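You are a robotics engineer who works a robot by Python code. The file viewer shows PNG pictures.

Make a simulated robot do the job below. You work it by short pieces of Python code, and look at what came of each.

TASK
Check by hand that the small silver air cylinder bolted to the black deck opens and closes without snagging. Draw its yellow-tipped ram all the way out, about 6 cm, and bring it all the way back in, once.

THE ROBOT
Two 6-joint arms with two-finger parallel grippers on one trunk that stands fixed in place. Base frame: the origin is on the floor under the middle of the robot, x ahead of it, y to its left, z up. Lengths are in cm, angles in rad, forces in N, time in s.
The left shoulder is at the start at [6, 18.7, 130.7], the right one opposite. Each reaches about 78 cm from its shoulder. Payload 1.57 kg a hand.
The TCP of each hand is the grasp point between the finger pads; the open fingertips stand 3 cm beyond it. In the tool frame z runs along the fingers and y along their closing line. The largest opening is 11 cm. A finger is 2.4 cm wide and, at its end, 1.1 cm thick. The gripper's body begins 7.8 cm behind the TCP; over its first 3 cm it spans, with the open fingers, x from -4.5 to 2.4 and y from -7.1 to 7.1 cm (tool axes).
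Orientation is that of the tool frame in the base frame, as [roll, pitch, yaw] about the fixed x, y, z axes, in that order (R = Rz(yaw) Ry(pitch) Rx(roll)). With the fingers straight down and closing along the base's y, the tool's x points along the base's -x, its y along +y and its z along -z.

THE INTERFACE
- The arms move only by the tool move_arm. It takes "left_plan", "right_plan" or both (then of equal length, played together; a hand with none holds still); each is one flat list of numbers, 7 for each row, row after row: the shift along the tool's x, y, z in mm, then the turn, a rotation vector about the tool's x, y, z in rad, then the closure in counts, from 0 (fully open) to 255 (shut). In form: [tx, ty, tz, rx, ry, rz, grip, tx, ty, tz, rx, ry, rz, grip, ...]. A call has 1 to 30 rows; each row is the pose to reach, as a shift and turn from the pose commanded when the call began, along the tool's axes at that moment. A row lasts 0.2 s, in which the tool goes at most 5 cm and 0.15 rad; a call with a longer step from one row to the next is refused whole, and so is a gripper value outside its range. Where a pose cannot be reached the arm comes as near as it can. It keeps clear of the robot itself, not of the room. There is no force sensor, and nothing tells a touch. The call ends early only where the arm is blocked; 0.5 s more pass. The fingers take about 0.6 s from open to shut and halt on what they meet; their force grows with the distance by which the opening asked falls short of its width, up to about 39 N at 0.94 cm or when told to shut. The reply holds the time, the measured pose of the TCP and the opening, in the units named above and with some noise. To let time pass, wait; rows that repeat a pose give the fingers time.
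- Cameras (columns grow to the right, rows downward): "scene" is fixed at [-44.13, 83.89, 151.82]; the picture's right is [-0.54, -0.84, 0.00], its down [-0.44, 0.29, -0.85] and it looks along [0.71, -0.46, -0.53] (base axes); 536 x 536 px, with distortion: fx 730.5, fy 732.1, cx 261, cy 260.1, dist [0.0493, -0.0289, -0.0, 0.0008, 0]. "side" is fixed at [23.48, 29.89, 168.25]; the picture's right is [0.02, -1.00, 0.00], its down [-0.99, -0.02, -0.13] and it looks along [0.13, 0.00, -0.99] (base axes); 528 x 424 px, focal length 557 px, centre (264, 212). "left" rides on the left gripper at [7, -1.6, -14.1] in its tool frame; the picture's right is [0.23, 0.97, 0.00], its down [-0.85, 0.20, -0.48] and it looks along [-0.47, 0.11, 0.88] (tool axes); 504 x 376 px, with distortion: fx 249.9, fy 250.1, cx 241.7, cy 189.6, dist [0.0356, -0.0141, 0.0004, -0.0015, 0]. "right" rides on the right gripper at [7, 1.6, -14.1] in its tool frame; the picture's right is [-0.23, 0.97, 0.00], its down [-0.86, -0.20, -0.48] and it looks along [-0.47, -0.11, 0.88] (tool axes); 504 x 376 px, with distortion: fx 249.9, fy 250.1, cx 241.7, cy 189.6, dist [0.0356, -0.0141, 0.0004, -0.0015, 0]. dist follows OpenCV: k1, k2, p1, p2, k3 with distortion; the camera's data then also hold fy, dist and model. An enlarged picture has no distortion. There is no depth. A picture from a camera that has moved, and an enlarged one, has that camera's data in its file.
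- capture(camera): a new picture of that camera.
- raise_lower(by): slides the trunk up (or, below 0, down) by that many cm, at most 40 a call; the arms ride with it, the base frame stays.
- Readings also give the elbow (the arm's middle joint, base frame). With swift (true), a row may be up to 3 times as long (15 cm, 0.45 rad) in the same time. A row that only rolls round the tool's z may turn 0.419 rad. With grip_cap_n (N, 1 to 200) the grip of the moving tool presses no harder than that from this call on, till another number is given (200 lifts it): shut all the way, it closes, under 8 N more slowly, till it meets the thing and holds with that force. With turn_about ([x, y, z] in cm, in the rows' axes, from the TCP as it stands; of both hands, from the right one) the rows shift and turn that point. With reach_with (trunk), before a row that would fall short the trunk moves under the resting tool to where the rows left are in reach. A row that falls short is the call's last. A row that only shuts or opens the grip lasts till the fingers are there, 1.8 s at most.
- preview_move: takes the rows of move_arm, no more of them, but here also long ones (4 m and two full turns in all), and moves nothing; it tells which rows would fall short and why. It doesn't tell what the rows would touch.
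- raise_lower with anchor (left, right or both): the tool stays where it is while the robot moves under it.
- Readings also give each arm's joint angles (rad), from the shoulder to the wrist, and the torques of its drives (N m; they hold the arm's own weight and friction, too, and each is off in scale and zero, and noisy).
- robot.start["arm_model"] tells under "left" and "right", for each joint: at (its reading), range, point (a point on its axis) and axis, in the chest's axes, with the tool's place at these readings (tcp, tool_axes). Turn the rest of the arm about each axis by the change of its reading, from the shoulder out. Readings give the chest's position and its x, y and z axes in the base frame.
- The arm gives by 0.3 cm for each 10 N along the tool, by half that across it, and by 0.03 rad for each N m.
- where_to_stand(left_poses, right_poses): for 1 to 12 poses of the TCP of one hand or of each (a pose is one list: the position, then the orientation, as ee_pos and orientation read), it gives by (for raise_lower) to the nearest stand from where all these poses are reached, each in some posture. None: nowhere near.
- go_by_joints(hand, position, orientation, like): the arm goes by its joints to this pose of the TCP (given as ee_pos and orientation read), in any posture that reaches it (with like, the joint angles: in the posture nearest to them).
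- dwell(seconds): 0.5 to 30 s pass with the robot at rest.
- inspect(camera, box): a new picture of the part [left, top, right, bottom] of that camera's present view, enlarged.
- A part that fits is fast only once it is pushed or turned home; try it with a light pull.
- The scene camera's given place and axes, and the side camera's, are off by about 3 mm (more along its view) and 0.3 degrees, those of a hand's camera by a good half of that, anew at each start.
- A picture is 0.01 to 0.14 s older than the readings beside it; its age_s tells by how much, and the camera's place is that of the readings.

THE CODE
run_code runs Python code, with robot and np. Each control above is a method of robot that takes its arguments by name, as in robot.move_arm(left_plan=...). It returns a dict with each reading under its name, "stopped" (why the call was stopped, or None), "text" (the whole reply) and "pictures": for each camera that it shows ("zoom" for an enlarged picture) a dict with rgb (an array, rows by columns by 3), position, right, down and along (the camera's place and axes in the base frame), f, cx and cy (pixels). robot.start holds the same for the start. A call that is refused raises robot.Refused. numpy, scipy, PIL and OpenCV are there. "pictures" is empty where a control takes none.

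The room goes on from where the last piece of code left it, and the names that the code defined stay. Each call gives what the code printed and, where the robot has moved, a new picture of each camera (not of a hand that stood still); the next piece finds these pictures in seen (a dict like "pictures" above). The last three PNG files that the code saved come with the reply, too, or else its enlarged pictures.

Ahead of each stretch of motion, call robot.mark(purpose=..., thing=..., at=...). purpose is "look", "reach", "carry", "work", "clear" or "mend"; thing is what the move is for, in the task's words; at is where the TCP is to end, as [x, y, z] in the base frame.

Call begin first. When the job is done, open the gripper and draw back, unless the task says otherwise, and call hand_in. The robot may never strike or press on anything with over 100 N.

Request:
begin()

```text
The code runs in /workdir/runs/start0.
t: 0.0
left_ee_pos: [17.19, 52.29, 98.77]
left_orientation: [3.141, 0.0, 3.141]
left_opening: 10.97
left_joint angles: [1.25, 0.885, 0.0, 1.948, -0.002, 0.307, -1.246]
left_joint torques: [0.33, -10.1, -0.49, -1.1, -0.04, -0.03, -0.07]
left_elbow: [13.67, 41.86, 145.81]
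right_ee_pos: [43.65, 5.65, 105.27]
right_orientation: [-3.14, 0.001, -3.141]
right_opening: 10.97
right_joint angles: [-0.571, 0.922, 0.0, 1.447, 0.002, 0.773, 0.569]
right_joint torques: [0.11, -12.16, -0.17, -3.4, -0.22, 0.06, -0.09]
right_elbow: [26.95, -5.51, 145.58]
trunk travel left (down, up): [-83.5, 15.5]
chest position: [0.14, 0.18, 130.59]
chest axes: [[1.0, 0.0, -0.0008], [0.0, 1.0, -0.0019], [0.0008, 0.0019, 1.0]]
at 0 s; pictures: scene, right, left, side
```

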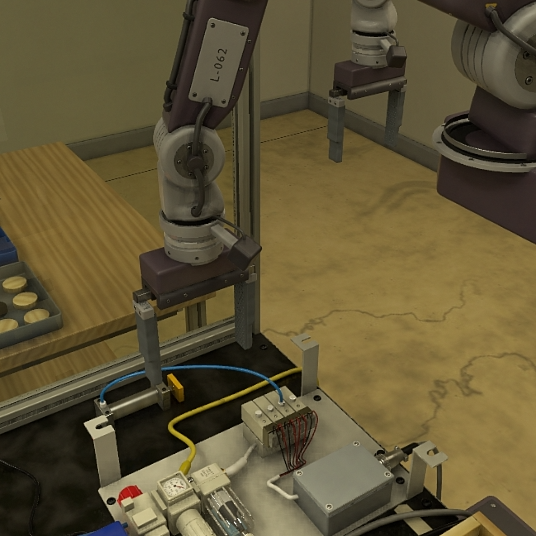

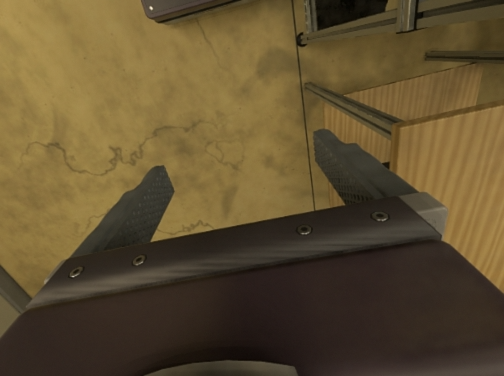

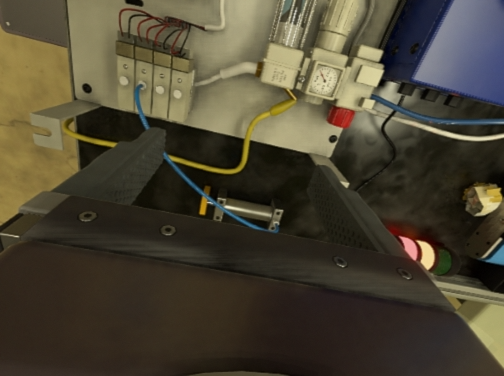

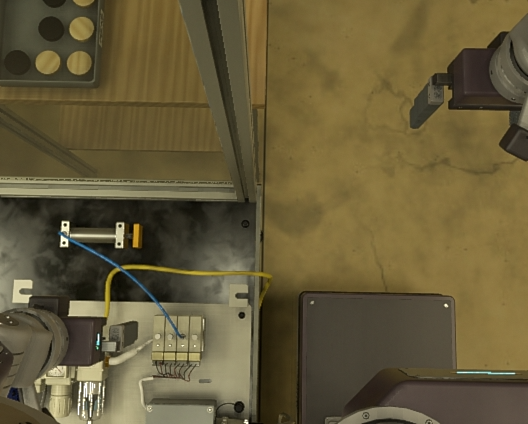

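```python
import numpy as np, cv2
from PIL import Image
print(robot.start.keys())
for k,v in robot.start['pictures'].items():
    print(k, {a:b for a,b in v.items() if a!='rgb'})
Z={}
Z['side']=robot.inspect(camera='side', box=[50,190,170,286])
Z['scene']=robot.inspect(camera='scene', box=[85,340,205,460])
Z['left']=robot.inspect(camera='left', box=[180,160,300,250])
for k,v in Z.items():
    print(k, v['text'])
    print({a:b for a,b in v['pictures']['zoom'].items() if a!='rgb'}, v['pictures']['zoom']['rgb'].shape)
```

```text
dict_keys(['stopped', 'text', 't', 'left_ee_pos', 'left_orientation', 'left_opening', 'left_joint angles', 'left_joint torques', 'left_elbow', 'right_ee_pos', 'right_orientation', 'right_opening', 'right_joint angles', 'right_joint torques', 'right_elbow', 'trunk travel left (down, up)', 'chest position', 'chest axes', 'pictures', 'arm_model'])
scene {'position': array([-44.13,  83.89, 151.82]), 'right': array([-0.5434, -0.8395,  0.    ]), 'down': array([-0.441 ,  0.2854, -0.8509]), 'along': array([ 0.7143, -0.4624, -0.5253]), 'f': 730.5, 'cx': 261.0, 'cy': 260.1, 'fy': 732.1, 'dist': array([ 0.0493, -0.0289, -0.    ,  0.0008,  0.    ]), 'model': 'radial', 'age_s': 0.026}
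right {'position': array([ 36.81,   7.22, 119.36]), 'right': array([ 0.2275,  0.9738, -0.0014]), 'down': array([ 0.8552, -0.1992,  0.4785]), 'along': array([ 0.4658, -0.11  , -0.8781]), 'f': 249.9, 'cx': 241.7, 'cy': 189.6, 'fy': 250.1, 'dist': array([ 0.0356, -0.0141,  0.0004, -0.0015,  0.    ]), 'model': 'radial', 'age_s': 0.048}
left {'position': array([ 10.11,  50.59, 112.85]), 'right': array([-2.277e-01,  9.737e-01, -7.000e-04]), 'down': array([0.8549, 0.2002, 0.4786]), 'along': array([ 0.4661,  0.1084, -0.8781]), 'f': 249.9, 'cx': 241.7, 'cy': 189.6, 'fy': 250.1, 'dist': array([ 0.0356, -0.0141,  0.0004, -0.0015,  0.    ]), 'model': 'radial', 'age_s': 0.04}
side {'position': array([ 23.48,  29.89, 168.25]), 'right': array([ 0.0198, -0.9998,  0.    ]), 'down': array([-0.9914, -0.0196, -0.1297]), 'along': array([ 0.1297,  0.0026, -0.9915]), 'f': 556.9, 'cx': 264.0, 'cy': 212.0, 'age_s': 0.026}
side 4.40 times; it has an f, cx and cy of its own
{'position': array([ 23.48,  29.89, 168.25]), 'right': array([ 0.0198, -0.9998,  0.    ]), 'down': array([-0.9914, -0.0196, -0.1297]), 'along': array([ 0.1297,  0.0026, -0.9915]), 'f': 2450.4, 'cx': 941.6, 'cy': 97.6, 'age_s': 0.026} (424, 528, 3)
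scene 4.48 times; it has an f, cx and cy of its own
{'position': array([-44.13,  83.89, 151.82]), 'right': array([-0.5434, -0.8395,  0.    ]), 'down': array([-0.441 ,  0.2854, -0.8509]), 'along': array([ 0.7143, -0.4624, -0.5253]), 'f': 3272.2, 'cx': 786.2, 'cy': -355.3, 'age_s': 0.026} (536, 536, 3)
left 4.19 times; it has an f, cx and cy of its own
{'position': array([ 10.11,  50.59, 112.85]), 'right': array([-2.277e-01,  9.737e-01, -7.000e-04]), 'down': array([0.8549, 0.2002, 0.4786]), 'along': array([ 0.4661,  0.1084, -0.8781]), 'f': 1047.7, 'cx': 258.6, 'cy': 123.7, 'age_s': 0.04} (376, 504, 3)
at 0 s; pictures: 002_zoom.png, 003_zoom.png, 004_zoom.png
```

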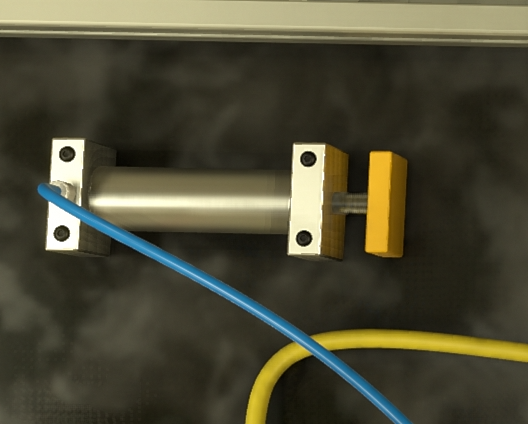

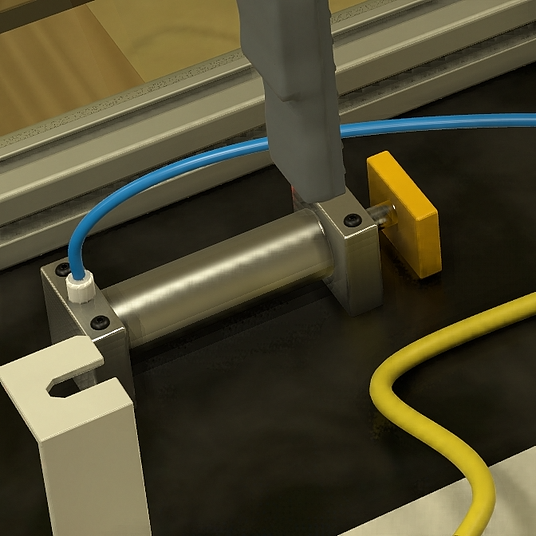

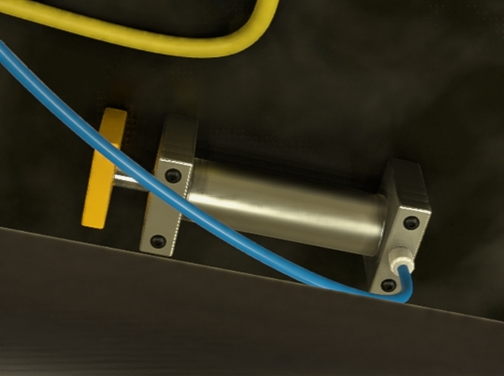

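```python
def ray(p,u,v):
    if 'dist' in p and p.get('dist') is not None:
        K=np.array([[p['f'],0,p['cx']],[0,p.get('fy',p['f']),p['cy']],[0,0,1]])
        x,y=cv2.undistortPoints(np.array([[[u,v]]],float),K,np.array(p['dist']))[0,0]
    else:
        x=(u-p['cx'])/p['f']; y=(v-p['cy'])/p['f']
    d=np.array(p['right'])*x+np.array(p['down'])*y+np.array(p['along'])
    return np.array(p['position'],float), d/np.linalg.norm(d)
def tri(obs):
    A=np.zeros((3,3));b=np.zeros(3);rs=[ray(*o) for o in obs]
    for o,d in rs:
        M=np.eye(3)-np.outer(d,d);A+=M;b+=M@o
    X=np.linalg.solve(A,b)
    return X,[round(float(np.linalg.norm(np.cross(X-o,d))),2) for o,d in rs]
def proj(p,X):
    d=np.array(X,float)-p['position']
    c=np.array([d@p['right'],d@p['down'],d@p['along']])
    if 'dist' in p:
        K=np.array([[p['f'],0,p['cx']],[0,p.get('fy',p['f']),p['cy']],[0,0,1]])
        return cv2.projectPoints(c[None],np.zeros(3),np.zeros(3),K,np.array(p['dist']))[0][0,0]
    return np.array([p['cx']+p['f']*c[0]/c[2],p['cy']+p['f']*c[1]/c[2]])
def onz(p,u,v,z):
    o,d=ray(p,u,v); return o+d*(z-o[2])/d[2]
S,C,L=[Z[k]['pictures']['zoom'] for k in ('side','scene','left')]
pts={'rear far':[(S,67,154),(C,63,269),(L,389,285)],
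'rear near':[(S,62,233),(C,100,322),(L,412,223)],
'front near':[(S,303,238),(C,352,220),(L,173,176)],
'front far':[(S,308,159),(L,157,241)],
'y far in':[(S,370,152),(C,368,157),(L,103,228)],
'y far out':[(S,392,152),(C,387,151),(L,82,225)],
'y near out':[(S,388,253),(C,438,211)],
'y near in':[(S,366,252),(C,419,219)],
}
for k,o in pts.items():
    X,r=tri(o);print(k,X.round(2),r)
for k,p in (('S',S),('C',C),('L',L)):
    Image.fromarray(p['rgb']).resize((p['rgb'].shape[1]*2,p['rgb'].shape[0]*2),Image.LANCZOS).save(f'z{k}.png')
```

```text
rear far [32.28 61.03 81.62] [0.17, 0.22, 0.31]
rear near [29.45 61.01 81.63] [0.16, 0.19, 0.29]
front near [29.41 52.41 81.71] [0.19, 0.25, 0.41]
front far [32.02 52.2  82.11] [0.27, 0.27]
y far in [32.54 50.34 81.11] [0.17, 0.23, 0.38]
y far out [32.59 49.59 81.02] [0.16, 0.26, 0.4]
y near out [28.97 49.78 81.09] [0.1, 0.1]
y near in [28.96 50.52 81.12] [0.05, 0.05]
at 0 s; pictures: zS.png, zC.png, zL.png
```

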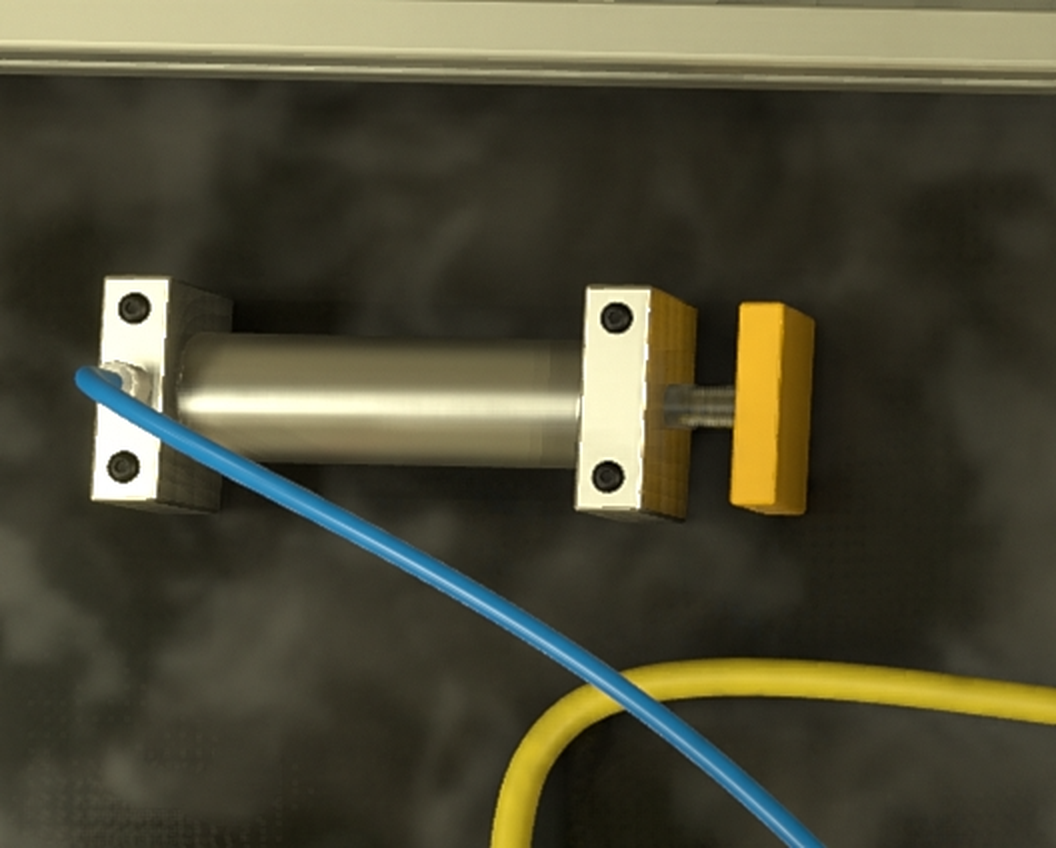

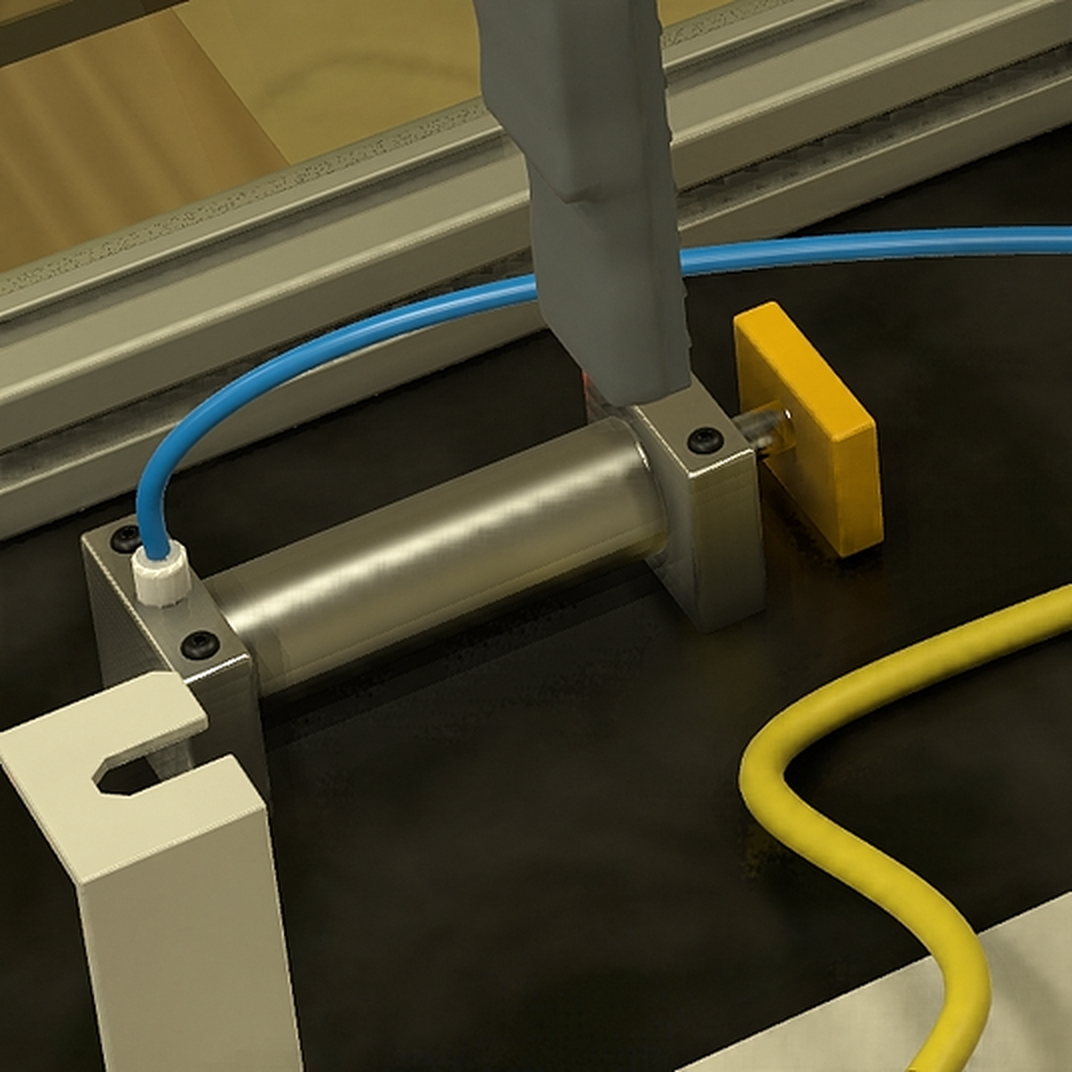

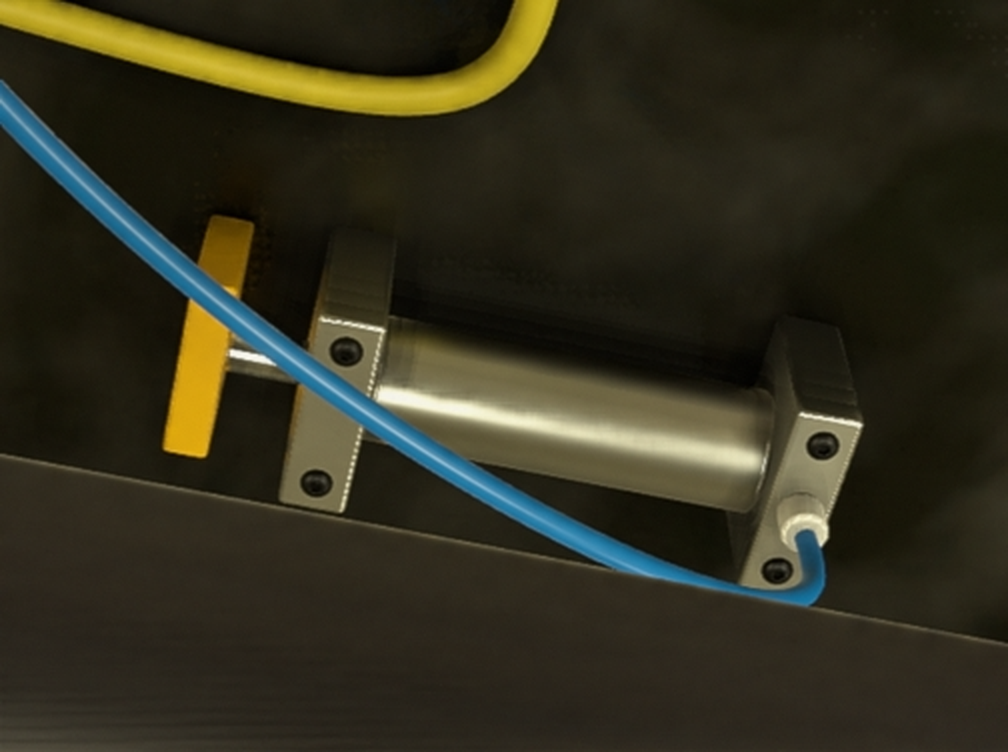

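```python
Z['side2']=robot.inspect(camera='side', box=[0,130,280,355])
Z['scene2']=robot.inspect(camera='scene', box=[60,220,340,500])
Z['scene3']=robot.inspect(camera='scene', box=[0,0,340,340])
for k in ('side2','scene2','scene3'):
    p=Z[k]['pictures']['zoom']
    Image.fromarray(p['rgb']).resize((p['rgb'].shape[1]*2,p['rgb'].shape[0]*2),Image.LANCZOS).save(f'z{k}.png')
print(robot.start['arm_model']['left'])
```

```text
{'at': [1.24896, 0.88558, 0.0, 1.94761, -0.00244, 0.30648, -1.24651], 'range': [[-2.25147, 2.25147], [-0.31416, 2.70526], [0.0, 0.0], [0.03491, 2.56563], [-2.86234, 2.86234], [-0.95993, 2.00713], [-3.00197, 3.00197]], 'point': [[5.9, 18.51, -9.93], [5.89, 18.49, 0.07], [7.99, 24.77, 5.51], [13.55, 41.45, 15.62], [15.33, 46.79, 8.98], [16.98, 51.74, -7.29], [16.99, 51.77, -14.29]], 'axis': [[-0.0008, -0.0019, 1.0], [-0.9487, 0.3163, -0.0002], [0.0, 0.0, 0.0], [-0.9487, 0.3163, -0.0002], [-0.0968, -0.2898, 0.9522], [-0.9479, 0.3186, 0.0006], [-0.0007, -0.004, 1.0]], 'slides': [False, False, False, False, False, False, False], 'tcp': [17.0, 51.84, -31.59], 'tool_axes': [[-1.0, -0.0001, -0.0007], [-0.0001, 1.0, 0.004], [0.0007, 0.004, -1.0]]}
at 0 s; pictures: zside2.png, zscene2.png, zscene3.png
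```

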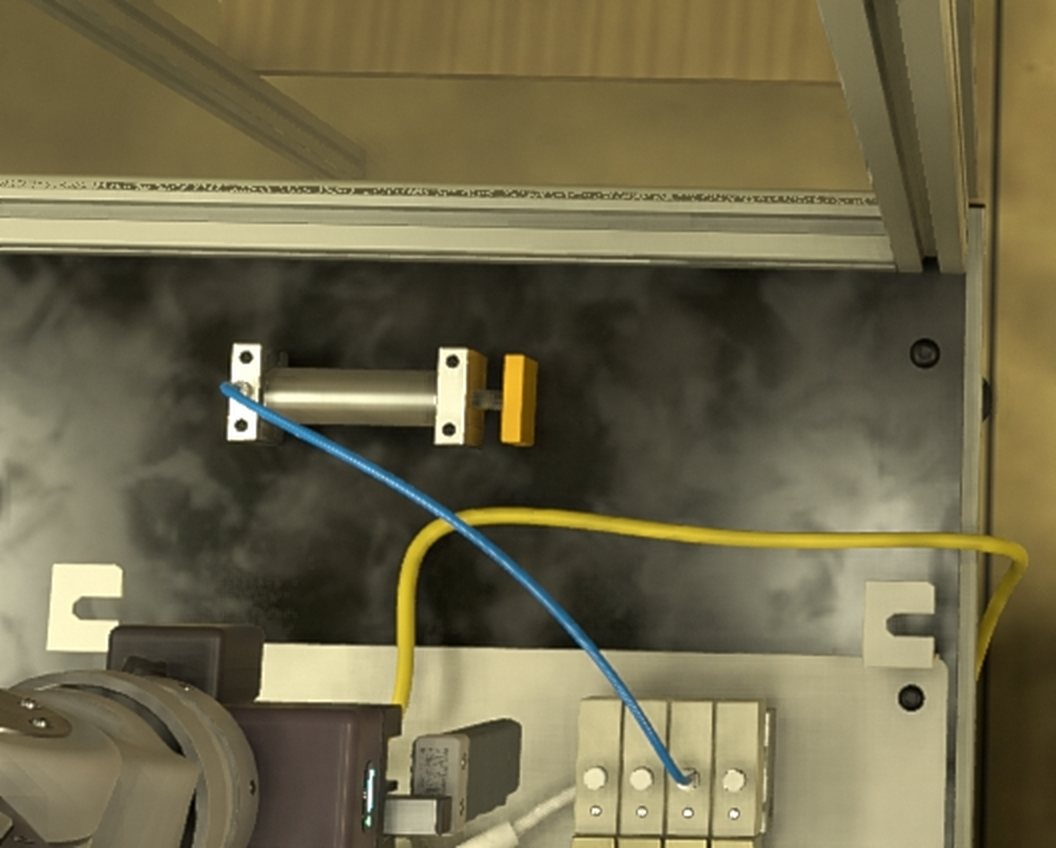

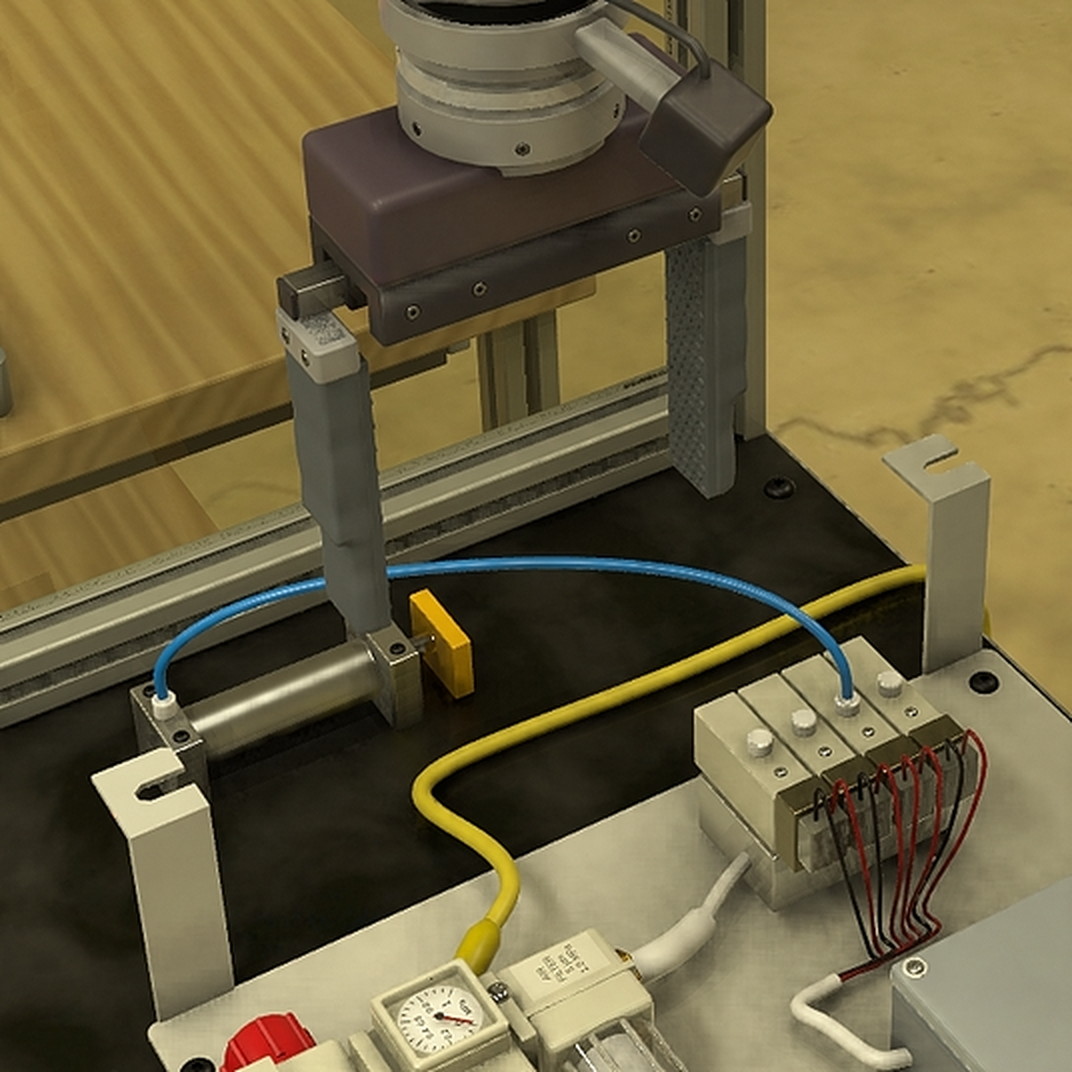

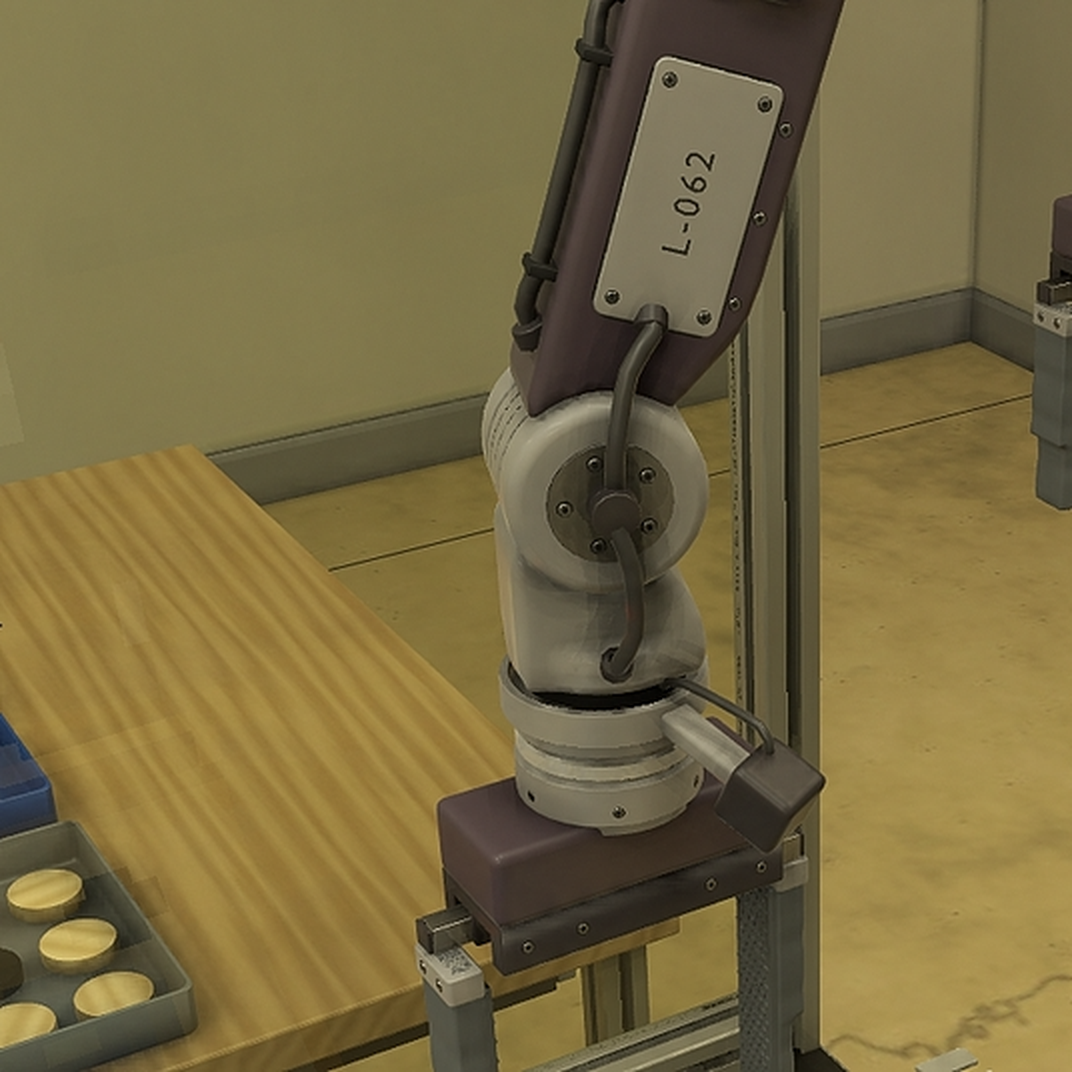

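```python
S2=Z['side2']['pictures']['zoom'];C2=Z['scene2']['pictures']['zoom']
h=lambda p,u,v:(p,u/2,v/2)
print('deck screw',tri([h(S2,925,353),h(C2,779,488)]))
print('plate screw',tri([h(S2,911,697),h(C2,984,682)]))
print('post foot',tri([h(S2,964,274),h(C2,767,433)]))
print('valve port',tri([h(S2,687,778),h(C2,847,700)]))
print('bracket corner',tri([h(S2,866,581),h(C2,882,457)]), tri([h(S2,54,564),h(C2,92,775)]))
print('plate bottom',tri([h(S,806,513),h(C,883,541)]), 'block bottom',tri([h(S,686,519),h(C,764,609)]))
for v in (262,228,205,185):
    print(v,[onz(S2,250,v/2,z).round(2) for z in (78,81)])
# hose
sidep=[(225,388),(260,410),(300,432),(350,457),(400,485),(450,517),(500,555),(550,603),(600,662),(650,735)]
scp=np.array([(161,690),(163,660),(185,635),(230,610),(280,593),(325,582),(390,572),(450,566),(520,563),(600,565),(680,573),(740,586),(790,608),(825,638),(845,670)],float)
from scipy.interpolate import interp1d
f=interp1d(np.arange(len(scp)),scp,axis=0,kind='cubic');sc=f(np.linspace(0,len(scp)-1,400))
hose=[]
for u,v in sidep:
    best=min(((tri([h(S2,u,v),h(C2,a,b)])) for a,b in sc),key=lambda t:t[1][0])
    hose.append(best[0]);print(best[0].round(1),best[1])
print('yellow cable',[onz(S2,u/2,v/2,78.4).round(1) for u,v in ((450,520),(520,517),(600,525),(700,537))])
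```

```text
deck screw (array([33.31911961, 33.16074479, 78.2857011 ]), [0.07, 0.07])
plate screw (array([18.72773939, 33.37368502, 78.75381102]), [0.06, 0.06])
post foot (array([36.78394918, 31.5402857 , 78.27996092]), [0.05, 0.05])
valve port (array([15.72728005, 41.83750415, 84.40213498]), [0.05, 0.05])
bracket corner (array([23.53950362, 34.91923025, 87.0364948 ]), [0.1, 0.1]) (array([23.54833362, 66.03154628, 87.2180073 ]), [0.07, 0.07])
plate bottom (array([29.0113741 , 49.80348539, 78.52074632]), [0.09, 0.09]) block bottom (array([28.87127578, 52.05233037, 78.28726395]), [0.09, 0.09])
262 [array([36.92, 51.69, 78.  ]), array([36.47, 50.97, 81.  ])]
228 [array([38.42, 51.77, 78.  ]), array([37.92, 51.04, 81.  ])]
205 [array([39.44, 51.82, 78.  ]), array([38.9 , 51.09, 81.  ])]
185 [array([40.32, 51.86, 78.  ]), array([39.76, 51.13, 81.  ])]
[30.7 61.3 83.5] [0.0, 0.0]
[29.6 58.8 86.3] [0.0, 0.0]
[28.8 56.9 87. ] [0.01, 0.01]
[27.8 54.9 87.3] [0.02, 0.02]
[26.8 52.8 87.5] [0.01, 0.01]
[25.6 50.8 87.6] [0.02, 0.02]
[24.2 48.7 87.8] [0.02, 0.02]
[22.4 46.7 87.9] [0.02, 0.02]
[20.3 44.7 88. ] [0.01, 0.01]
[17.6 42.8 87.5] [0.01, 0.01]
yellow cable [array([25.7, 53.2, 78.4]), array([25.9, 50.2, 78.4]), array([25.6, 46.8, 78.4]), array([25.2, 42.5, 78.4])]
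at 0 s; pictures: none, as the robot has not moved
```

```python
from scipy.spatial.transform import Rotation as Rot
C3=Z['scene3']['pictures']['zoom']
print('bar corners',onz(C2,385/2,345/2,106.57).round(2),onz(C2,720/2,226/2,106.57).round(2))
print('tips',onz(C2,712/2,497/2,95.77).round(2),onz(C2,735/2,485/2,95.77).round(2),onz(C2,667/2,462/2,95.77).round(2))
j6=np.array([17.19,52.2,123.1]);ax=np.array([-0.948,0.3186,0])
for s in (-6,-5,-4,0,4,5,6): print(s,(proj(C3,j6+ax*s)*2).round())
print('px per cm',np.linalg.norm(proj(C3,j6+C3['right'])-proj(C3,j6))*2)
print('speckle',onz(S2,250,196/2,81.2).round(2),onz(C2,640/2,383/2,81.2).round(2),onz(C2,100/2,590/2,81.2).round(2))

R0=Rot.from_euler('xyz',[np.pi,0,np.pi]); 
cmd={'p':np.array(robot.start['left_ee_pos'],float),'R':R0}
def rows(poses):
    out=[]
    for p,R,g in poses:
        out+=list(cmd['R'].inv().apply(np.array(p)-cmd['p'])*10)+list((cmd['R'].inv()*R).as_rotvec())+[float(g)]
    return [float(x) for x in out]
def go(poses,**kw):
    r=robot.move_arm(left_plan=rows(poses),**kw)
    cmd['p']=np.array(poses[-1][0],float);cmd['R']=poses[-1][1]
    print(r['text']);return r
ss=lambda t:(lambda u:u*u*(3-2*u))(np.clip(t,0,1))
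RG=Rot.from_euler('z',-np.pi/2)*R0
print(RG.as_matrix().round(2))
P0=cmd['p'].copy();P1=np.array([30.75,49.7,86.5])
N=22;app=[]
for i in range(1,N+1):
    a=ss(i/16);b=ss(i/15)
    z=P0[2]+(P1[2]-P0[2])*(0.3*ss(i/18)+0.7*ss((i-12)/10))
    ang=-np.pi/2*np.interp(i,[0,1,2,3,11,12,13,14],[0,.035,.1,.18,.875,.945,.985,1])
    p=np.r_[P0[:2]+(P1[:2]-P0[:2])*a,z]
    app.append((p,Rot.from_euler('z',ang)*R0,round(130*ss(i/10))))
    print(i,p.round(1),round(ang,3),app[-1][2])
print(robot.preview_move(left_plan=rows(app+[([30.75,49.7,82],RG,130),([30.75,43,82],RG,130)]))['text'])
```

```text
bar corners [ 14.79  58.41 106.57] [ 14.85  47.42 106.57]
tips [15.72 47.3  95.77] [15.83 46.36 95.77] [18.03 47.57 95.77]
-6 [580. 385.]
-5 [585. 395.]
-4 [590. 406.]
0 [611. 452.]
4 [633. 502.]
5 [639. 515.]
6 [646. 528.]
px per cm 31.466925453654955
speckle [39.25 51.06 81.2 ] [39.45 36.29 81.2 ] [39.21 60.48 81.2 ]
[[-0.  1.  0.]
 [ 1.  0.  0.]
 [ 0.  0. -1.]]
1 [17.3 52.3 98.7] -0.055 4
2 [17.8 52.2 98.6] -0.157 14
3 [18.4 52.1 98.5] -0.283 28
4 [19.3 51.9 98.3] -0.419 46
5 [20.3 51.7 98.1] -0.556 65
6 [21.5 51.5 97.8] -0.692 84
7 [22.7 51.2 97.5] -0.829 102
8 [24.  51.  97.2] -0.965 116
9 [25.2 50.8 96.9] -1.102 126
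10 [26.5 50.5 96.6] -1.238 130
11 [27.6 50.3 96.3] -1.374 130
12 [28.6 50.1 96. ] -1.484 130
13 [29.5 49.9 95.5] -1.547 130
14 [30.2 49.8 94.7] -1.571 130
15 [30.6 49.7 93.5] -1.571 130
16 [30.8 49.7 92.2] -1.571 130
17 [30.8 49.7 90.8] -1.571 130
18 [30.8 49.7 89.5] -1.571 130
19 [30.8 49.7 88.4] -1.571 130
20 [30.8 49.7 87.4] -1.571 130
21 [30.8 49.7 86.7] -1.571 130
22 [30.8 49.7 86.5] -1.571 130
every row is in reach
at 0 s; pictures: scene, side
```

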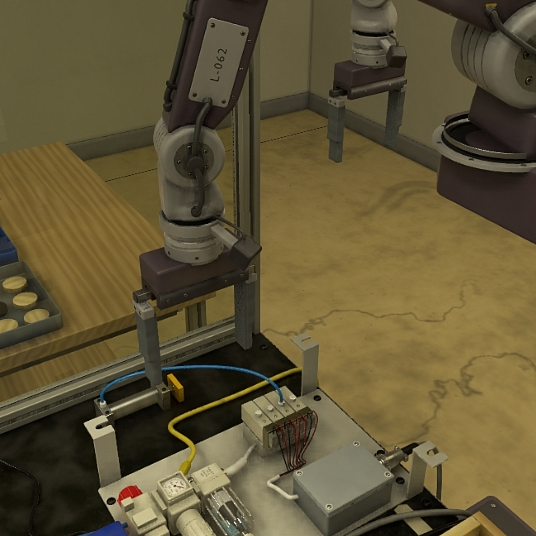

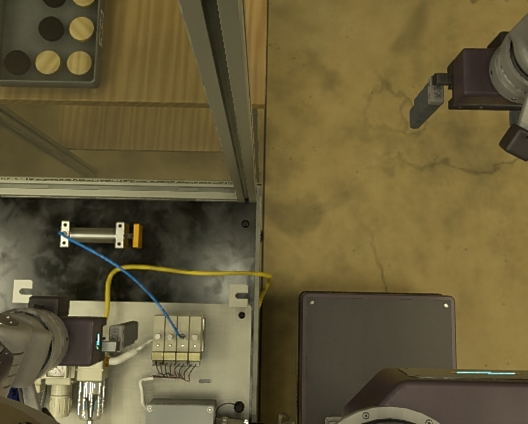

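```python
robot.mark(purpose='reach',thing='yellow-tipped ram of the air cylinder',at=[30.75,49.7,82.0])
r=go(app)
Z['l2']=robot.inspect(camera='left', box=[140,70,350,227])
p=Z['l2']['pictures']['zoom'];Image.fromarray(p['rgb']).resize((p['rgb'].shape[1]*2,p['rgb'].shape[0]*2),Image.LANCZOS).save('l2.png')
print({a:b for a,b in p.items() if a!='rgb'})
```

```text
t: 5.5
left_ee_pos: [30.6, 49.53, 86.59]
left_orientation: [-3.137, -0.002, 1.571]
left_opening: 5.37
left_joint angles: [0.894, 1.333, 0.0, 1.508, -0.014, 0.298, -2.45]
left_joint torques: [0.31, -11.71, -0.11, -0.85, -0.14, 0.01, -0.07]
left_elbow: [23.82, 41.01, 133.97]
right_ee_pos: [43.82, 5.8, 105.3]
right_orientation: [-3.14, -0.001, -3.141]
right_opening: 10.97
right_joint angles: [-0.571, 0.922, 0.0, 1.445, 0.0, 0.777, 0.571]
right_joint torques: [0.01, -12.33, -0.19, -3.15, -0.25, 0.06, -0.11]
right_elbow: [26.97, -5.24, 145.13]
left joints allow a turn about the tool's z of: [0.524, -5.411]
trunk travel left (down, up): [-83.5, 15.5]
chest position: [0.21, 0.31, 130.68]
chest axes: [[1.0, 0.0, -0.0013], [0.0, 1.0, -0.0018], [0.0013, 0.0018, 1.0]]
{'position': array([ 29.  ,  56.36, 100.73]), 'right': array([ 0.9737,  0.2278, -0.0017]), 'down': array([ 0.2011, -0.8561,  0.476 ]), 'along': array([ 0.1069, -0.4639, -0.8794]), 'f': 602.6, 'cx': 243.5, 'cy': 286.2, 'age_s': 0.034}
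at 5 s; pictures: scene, left, side, l2.png
```

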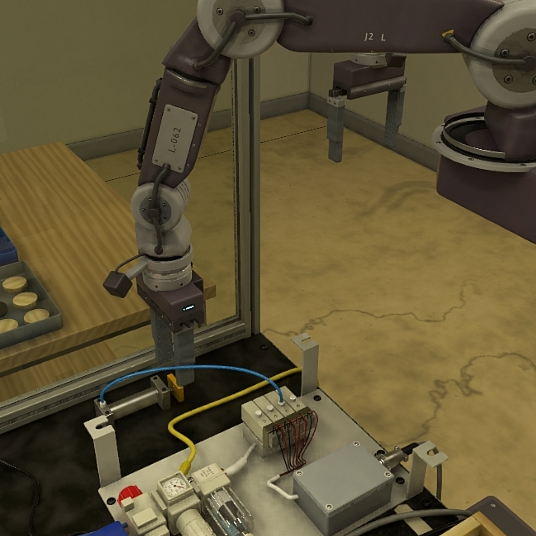

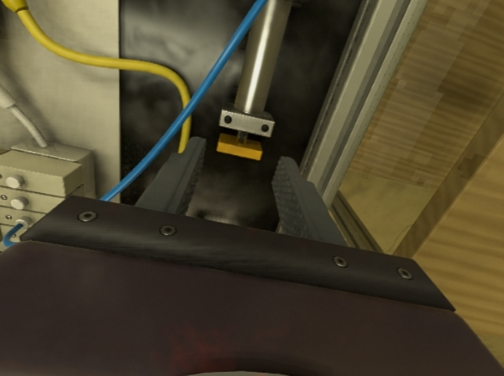

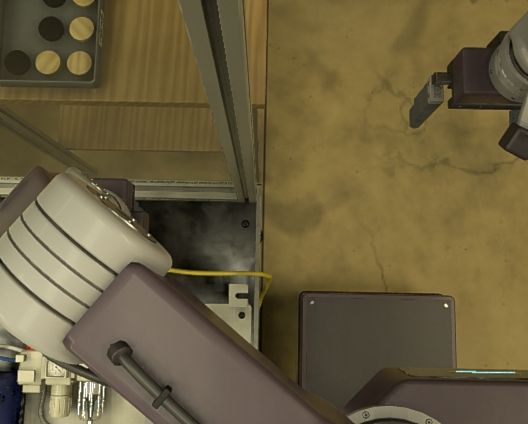

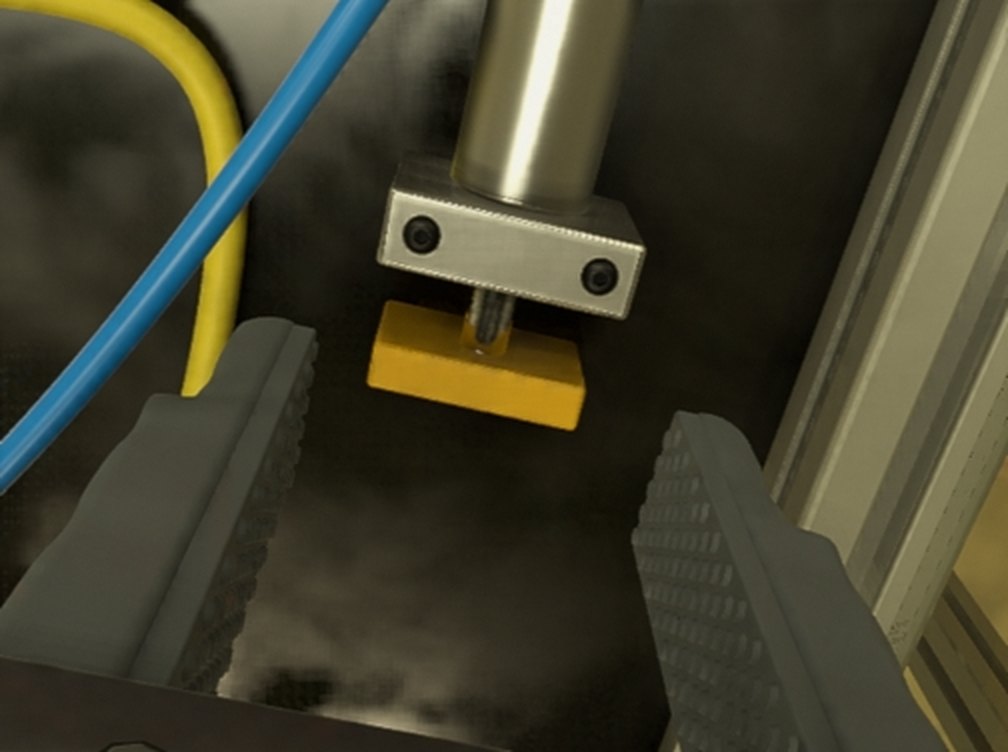

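```python
L2=Z['l2']['pictures']['zoom']
print('screw near',tri([(L,173,176),h(L2,421,234)]),tri([(S,303,238),h(L2,421,234)]),tri([(C,352,220),h(L2,421,234)]))
print('screw far',tri([(L,157.5,241.5),h(L2,599,276)]),tri([(S,308,159),h(L2,599,276)]))
print('plate far out',tri([(L,82,225),h(L2,576,431)]),tri([(S,392,152),h(L2,576,431)]),tri([(C,387,151),h(L2,576,431)]))
for z in (80.8,81.1,81.4):
    print(z,[onz(L2,u/2,v/2,z).round(2) for u,v in ((367,384),(576,431),(374,345),(585,390))])
print('block',[onz(L2,u/2,v/2,81.5).round(2) for u,v in ((378,262),(625,320),(390,190),(646,247))])
print('fingertips',[onz(L2,u/2,v/2,83.59).round(2) for u,v in ((317,329),(677,411),(633,537))])
print('screws z81.7',[onz(L2,u/2,v/2,81.7).round(2) for u,v in ((421,234),(599,276))])
print('L axis',[onz(L,u,v,81.7).round(2) for u,v in ((173,176),(412,223),(157.5,241.5),(389,285))])
print('S axis',[onz(S,u/2,v/2,81.7).round(2) for u,v in ((607,476),(123,466),(616,317),(134,308))])
```

```text
screw near (array([28.96493872, 52.0190626 , 82.27470656]), [0.04, 0.04]) (array([29.10056901, 52.23777614, 83.13320181]), [0.15, 0.15]) (array([29.023423  , 52.43696645, 82.18780121]), [0.39, 0.39])
screw far (array([31.76749447, 52.00623011, 82.24893716]), [0.05, 0.05]) (array([31.84074644, 52.22278672, 82.915339  ]), [0.2, 0.2])
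plate far out (array([32.19218106, 49.23580449, 81.55084104]), [0.02, 0.02]) (array([32.25483529, 49.47660772, 82.1304654 ]), [0.17, 0.17]) (array([32.21330939, 49.65317898, 81.5028812 ]), [0.39, 0.39])
80.8 [array([28.55, 48.99, 80.8 ]), array([32.31, 48.97, 80.8 ]), array([28.54, 49.7 , 80.8 ]), array([32.26, 49.75, 80.8 ])]
81.1 [array([28.56, 49.1 , 81.1 ]), array([32.26, 49.09, 81.1 ]), array([28.55, 49.8 , 81.1 ]), array([32.21, 49.85, 81.1 ])]
81.4 [array([28.56, 49.21, 81.4 ]), array([32.21, 49.2 , 81.4 ]), array([28.55, 49.9 , 81.4 ]), array([32.16, 49.94, 81.4 ])]
block [array([28.37, 51.29, 81.5 ]), array([32.46, 51.28, 81.5 ]), array([28.34, 52.43, 81.5 ]), array([32.45, 52.49, 81.5 ])]
fingertips [array([27.75, 50.68, 83.59]), array([33.24, 50.67, 83.59]), array([33.2 , 48.47, 83.59])]
screws z81.7 [array([28.95, 51.93, 81.7 ]), array([31.82, 51.93, 81.7 ])]
L axis [array([29.34, 52.01, 81.7 ]), array([29.33, 60.69, 81.7 ]), array([32.19, 51.99, 81.7 ]), array([32.16, 60.67, 81.7 ])]
S axis [array([29.35, 52.58, 81.7 ]), array([29.36, 61.14, 81.7 ]), array([32.18, 52.57, 81.7 ]), array([32.17, 61.13, 81.7 ])]
at 5 s; pictures: none, as the robot has not moved
```

```python
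PG=np.array([30.66,49.7,82.2])
pl=[(P1+(PG-P1)*ss(i/6),RG,130) for i in range(1,7)]+[(PG,RG,255)]
r=go(pl,grip_cap_n=30)
def look(name):
    Z[name]=robot.inspect(camera='left', box=[140,40,350,220])
    Z[name+'s']=robot.inspect(camera='scene', box=[130,340,240,430])
    for k in (name,name+'s'):
        p=Z[k]['pictures']['zoom'];Image.fromarray(p['rgb']).resize((p['rgb'].shape[1]*2,p['rgb'].shape[0]*2),Image.LANCZOS).save(k+'.png')
look('g')
```

```text
t: 8.3
left_ee_pos: [30.33, 49.66, 82.2]
left_orientation: [-3.139, 0.0, 1.57]
left_opening: 3.61
left_joint angles: [0.899, 1.485, 0.0, 1.361, -0.005, 0.293, -2.466]
left_joint torques: [-0.12, -11.91, -0.14, -1.7, -0.05, -0.29, 0.0]
left_elbow: [23.71, 41.07, 129.77]
right_ee_pos: [43.8, 5.78, 105.3]
right_orientation: [-3.14, -0.001, -3.141]
right_opening: 10.97
right_joint angles: [-0.571, 0.922, 0.0, 1.443, 0.0, 0.777, 0.571]
right_joint torques: [0.04, -12.71, -0.35, -2.92, -0.19, 0.01, -0.14]
right_elbow: [26.84, -5.27, 145.19]
left joints allow a turn about the tool's z of: [0.524, -5.411]
trunk travel left (down, up): [-83.5, 15.5]
chest position: [0.17, 0.3, 130.68]
chest axes: [[1.0, 0.0001, -0.001], [-0.0001, 1.0, -0.0018], [0.001, 0.0018, 1.0]]
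at 8 s; pictures: scene, left, side, g.png, gs.png
```

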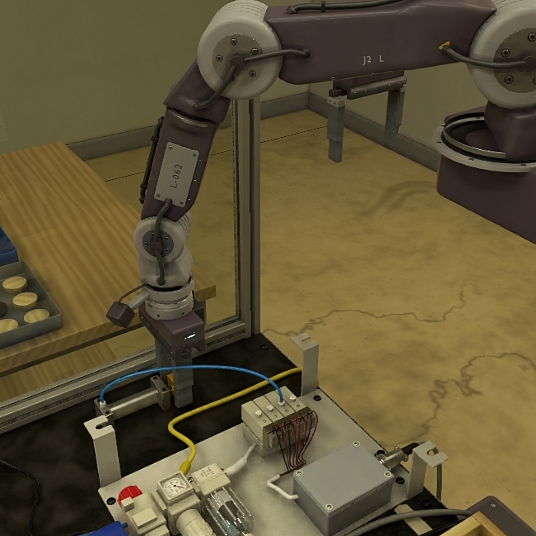

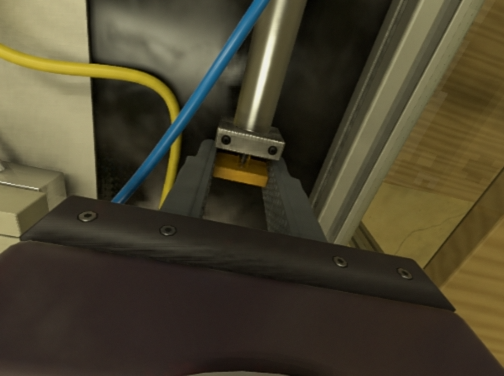

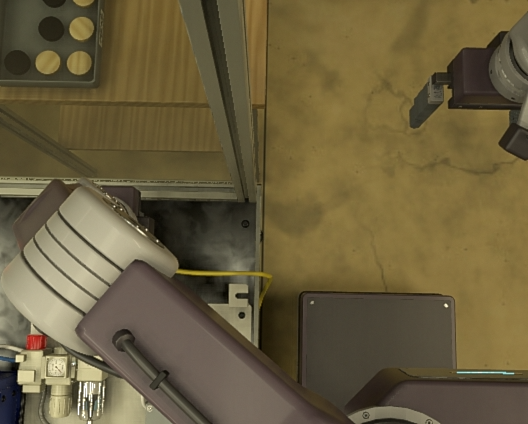

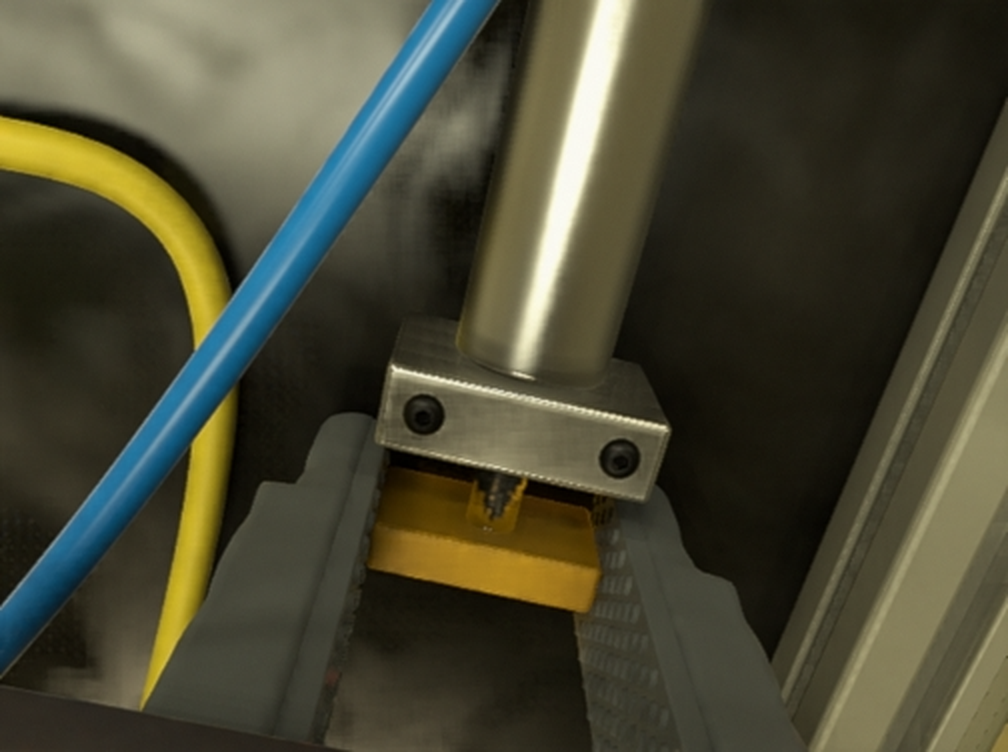

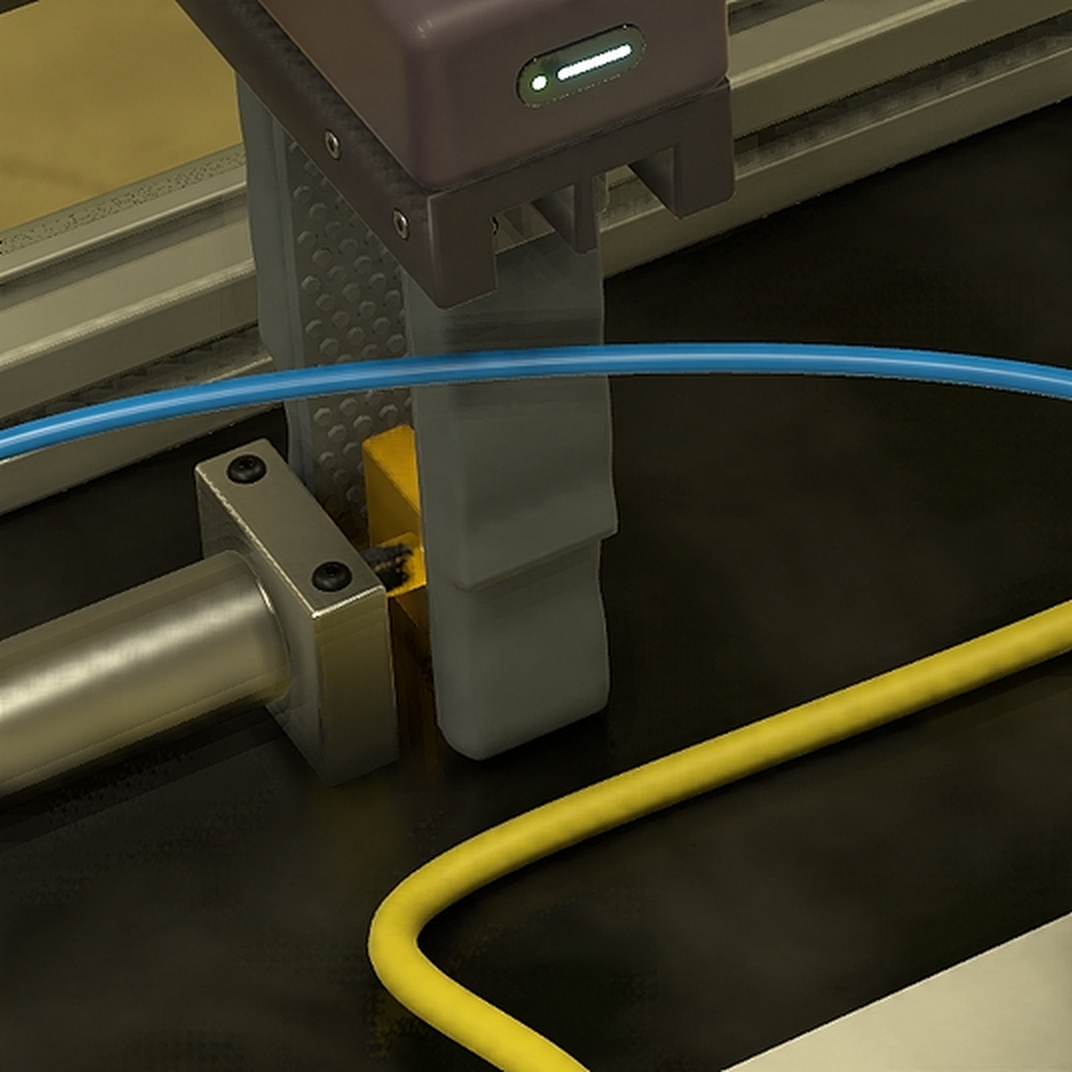

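```python
PG2=np.array([30.6,49.7,82.2])
robot.mark(purpose='work',thing='yellow-tipped ram: draw it all the way out',at=[30.6,43.7,82.2])
PO=PG2+[0,-6.0,0]
r=go([(PG+(PO-PG)*ss(i/13),RG,255) for i in range(1,14)])
def look(name):
    Z[name]=robot.inspect(camera='left', box=[140,40,350,220])
    Z[name+'s']=robot.inspect(camera='scene', box=[130,340,240,430])
    for k in (name,name+'s'):
        p=Z[k]['pictures']['zoom'];Image.fromarray(p['rgb']).resize((p['rgb'].shape[1]*2,p['rgb'].shape[0]*2),Image.LANCZOS).save(k+'.png')
look('o')
```

```text
t: 11.4
left_ee_pos: [30.37, 43.97, 82.26]
left_orientation: [3.14, -0.01, 1.57]
left_opening: 3.61
left_joint angles: [0.791, 1.428, 0.0, 1.611, -0.089, 0.093, -2.272]
left_joint torques: [-3.42, -8.55, -0.26, 2.6, 0.31, 1.27, -0.17]
left_elbow: [26.35, 39.15, 131.48]
right_ee_pos: [43.8, 5.85, 105.31]
right_orientation: [-3.138, -0.001, -3.141]
right_opening: 10.97
right_joint angles: [-0.567, 0.92, 0.0, 1.447, 0.002, 0.775, 0.567]
right_joint torques: [-0.09, -11.69, -0.12, -3.58, -0.23, 0.16, -0.06]
right_elbow: [26.71, -5.16, 145.19]
left joints allow a turn about the tool's z of: [0.698, -5.411]
trunk travel left (down, up): [-83.5, 15.5]
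chest position: [0.09, 0.49, 130.65]
chest axes: [[1.0, -0.0002, -0.0007], [0.0002, 1.0, -0.0037], [0.0007, 0.0037, 1.0]]
at 11 s; pictures: scene, left, side, o.png, os.png
```

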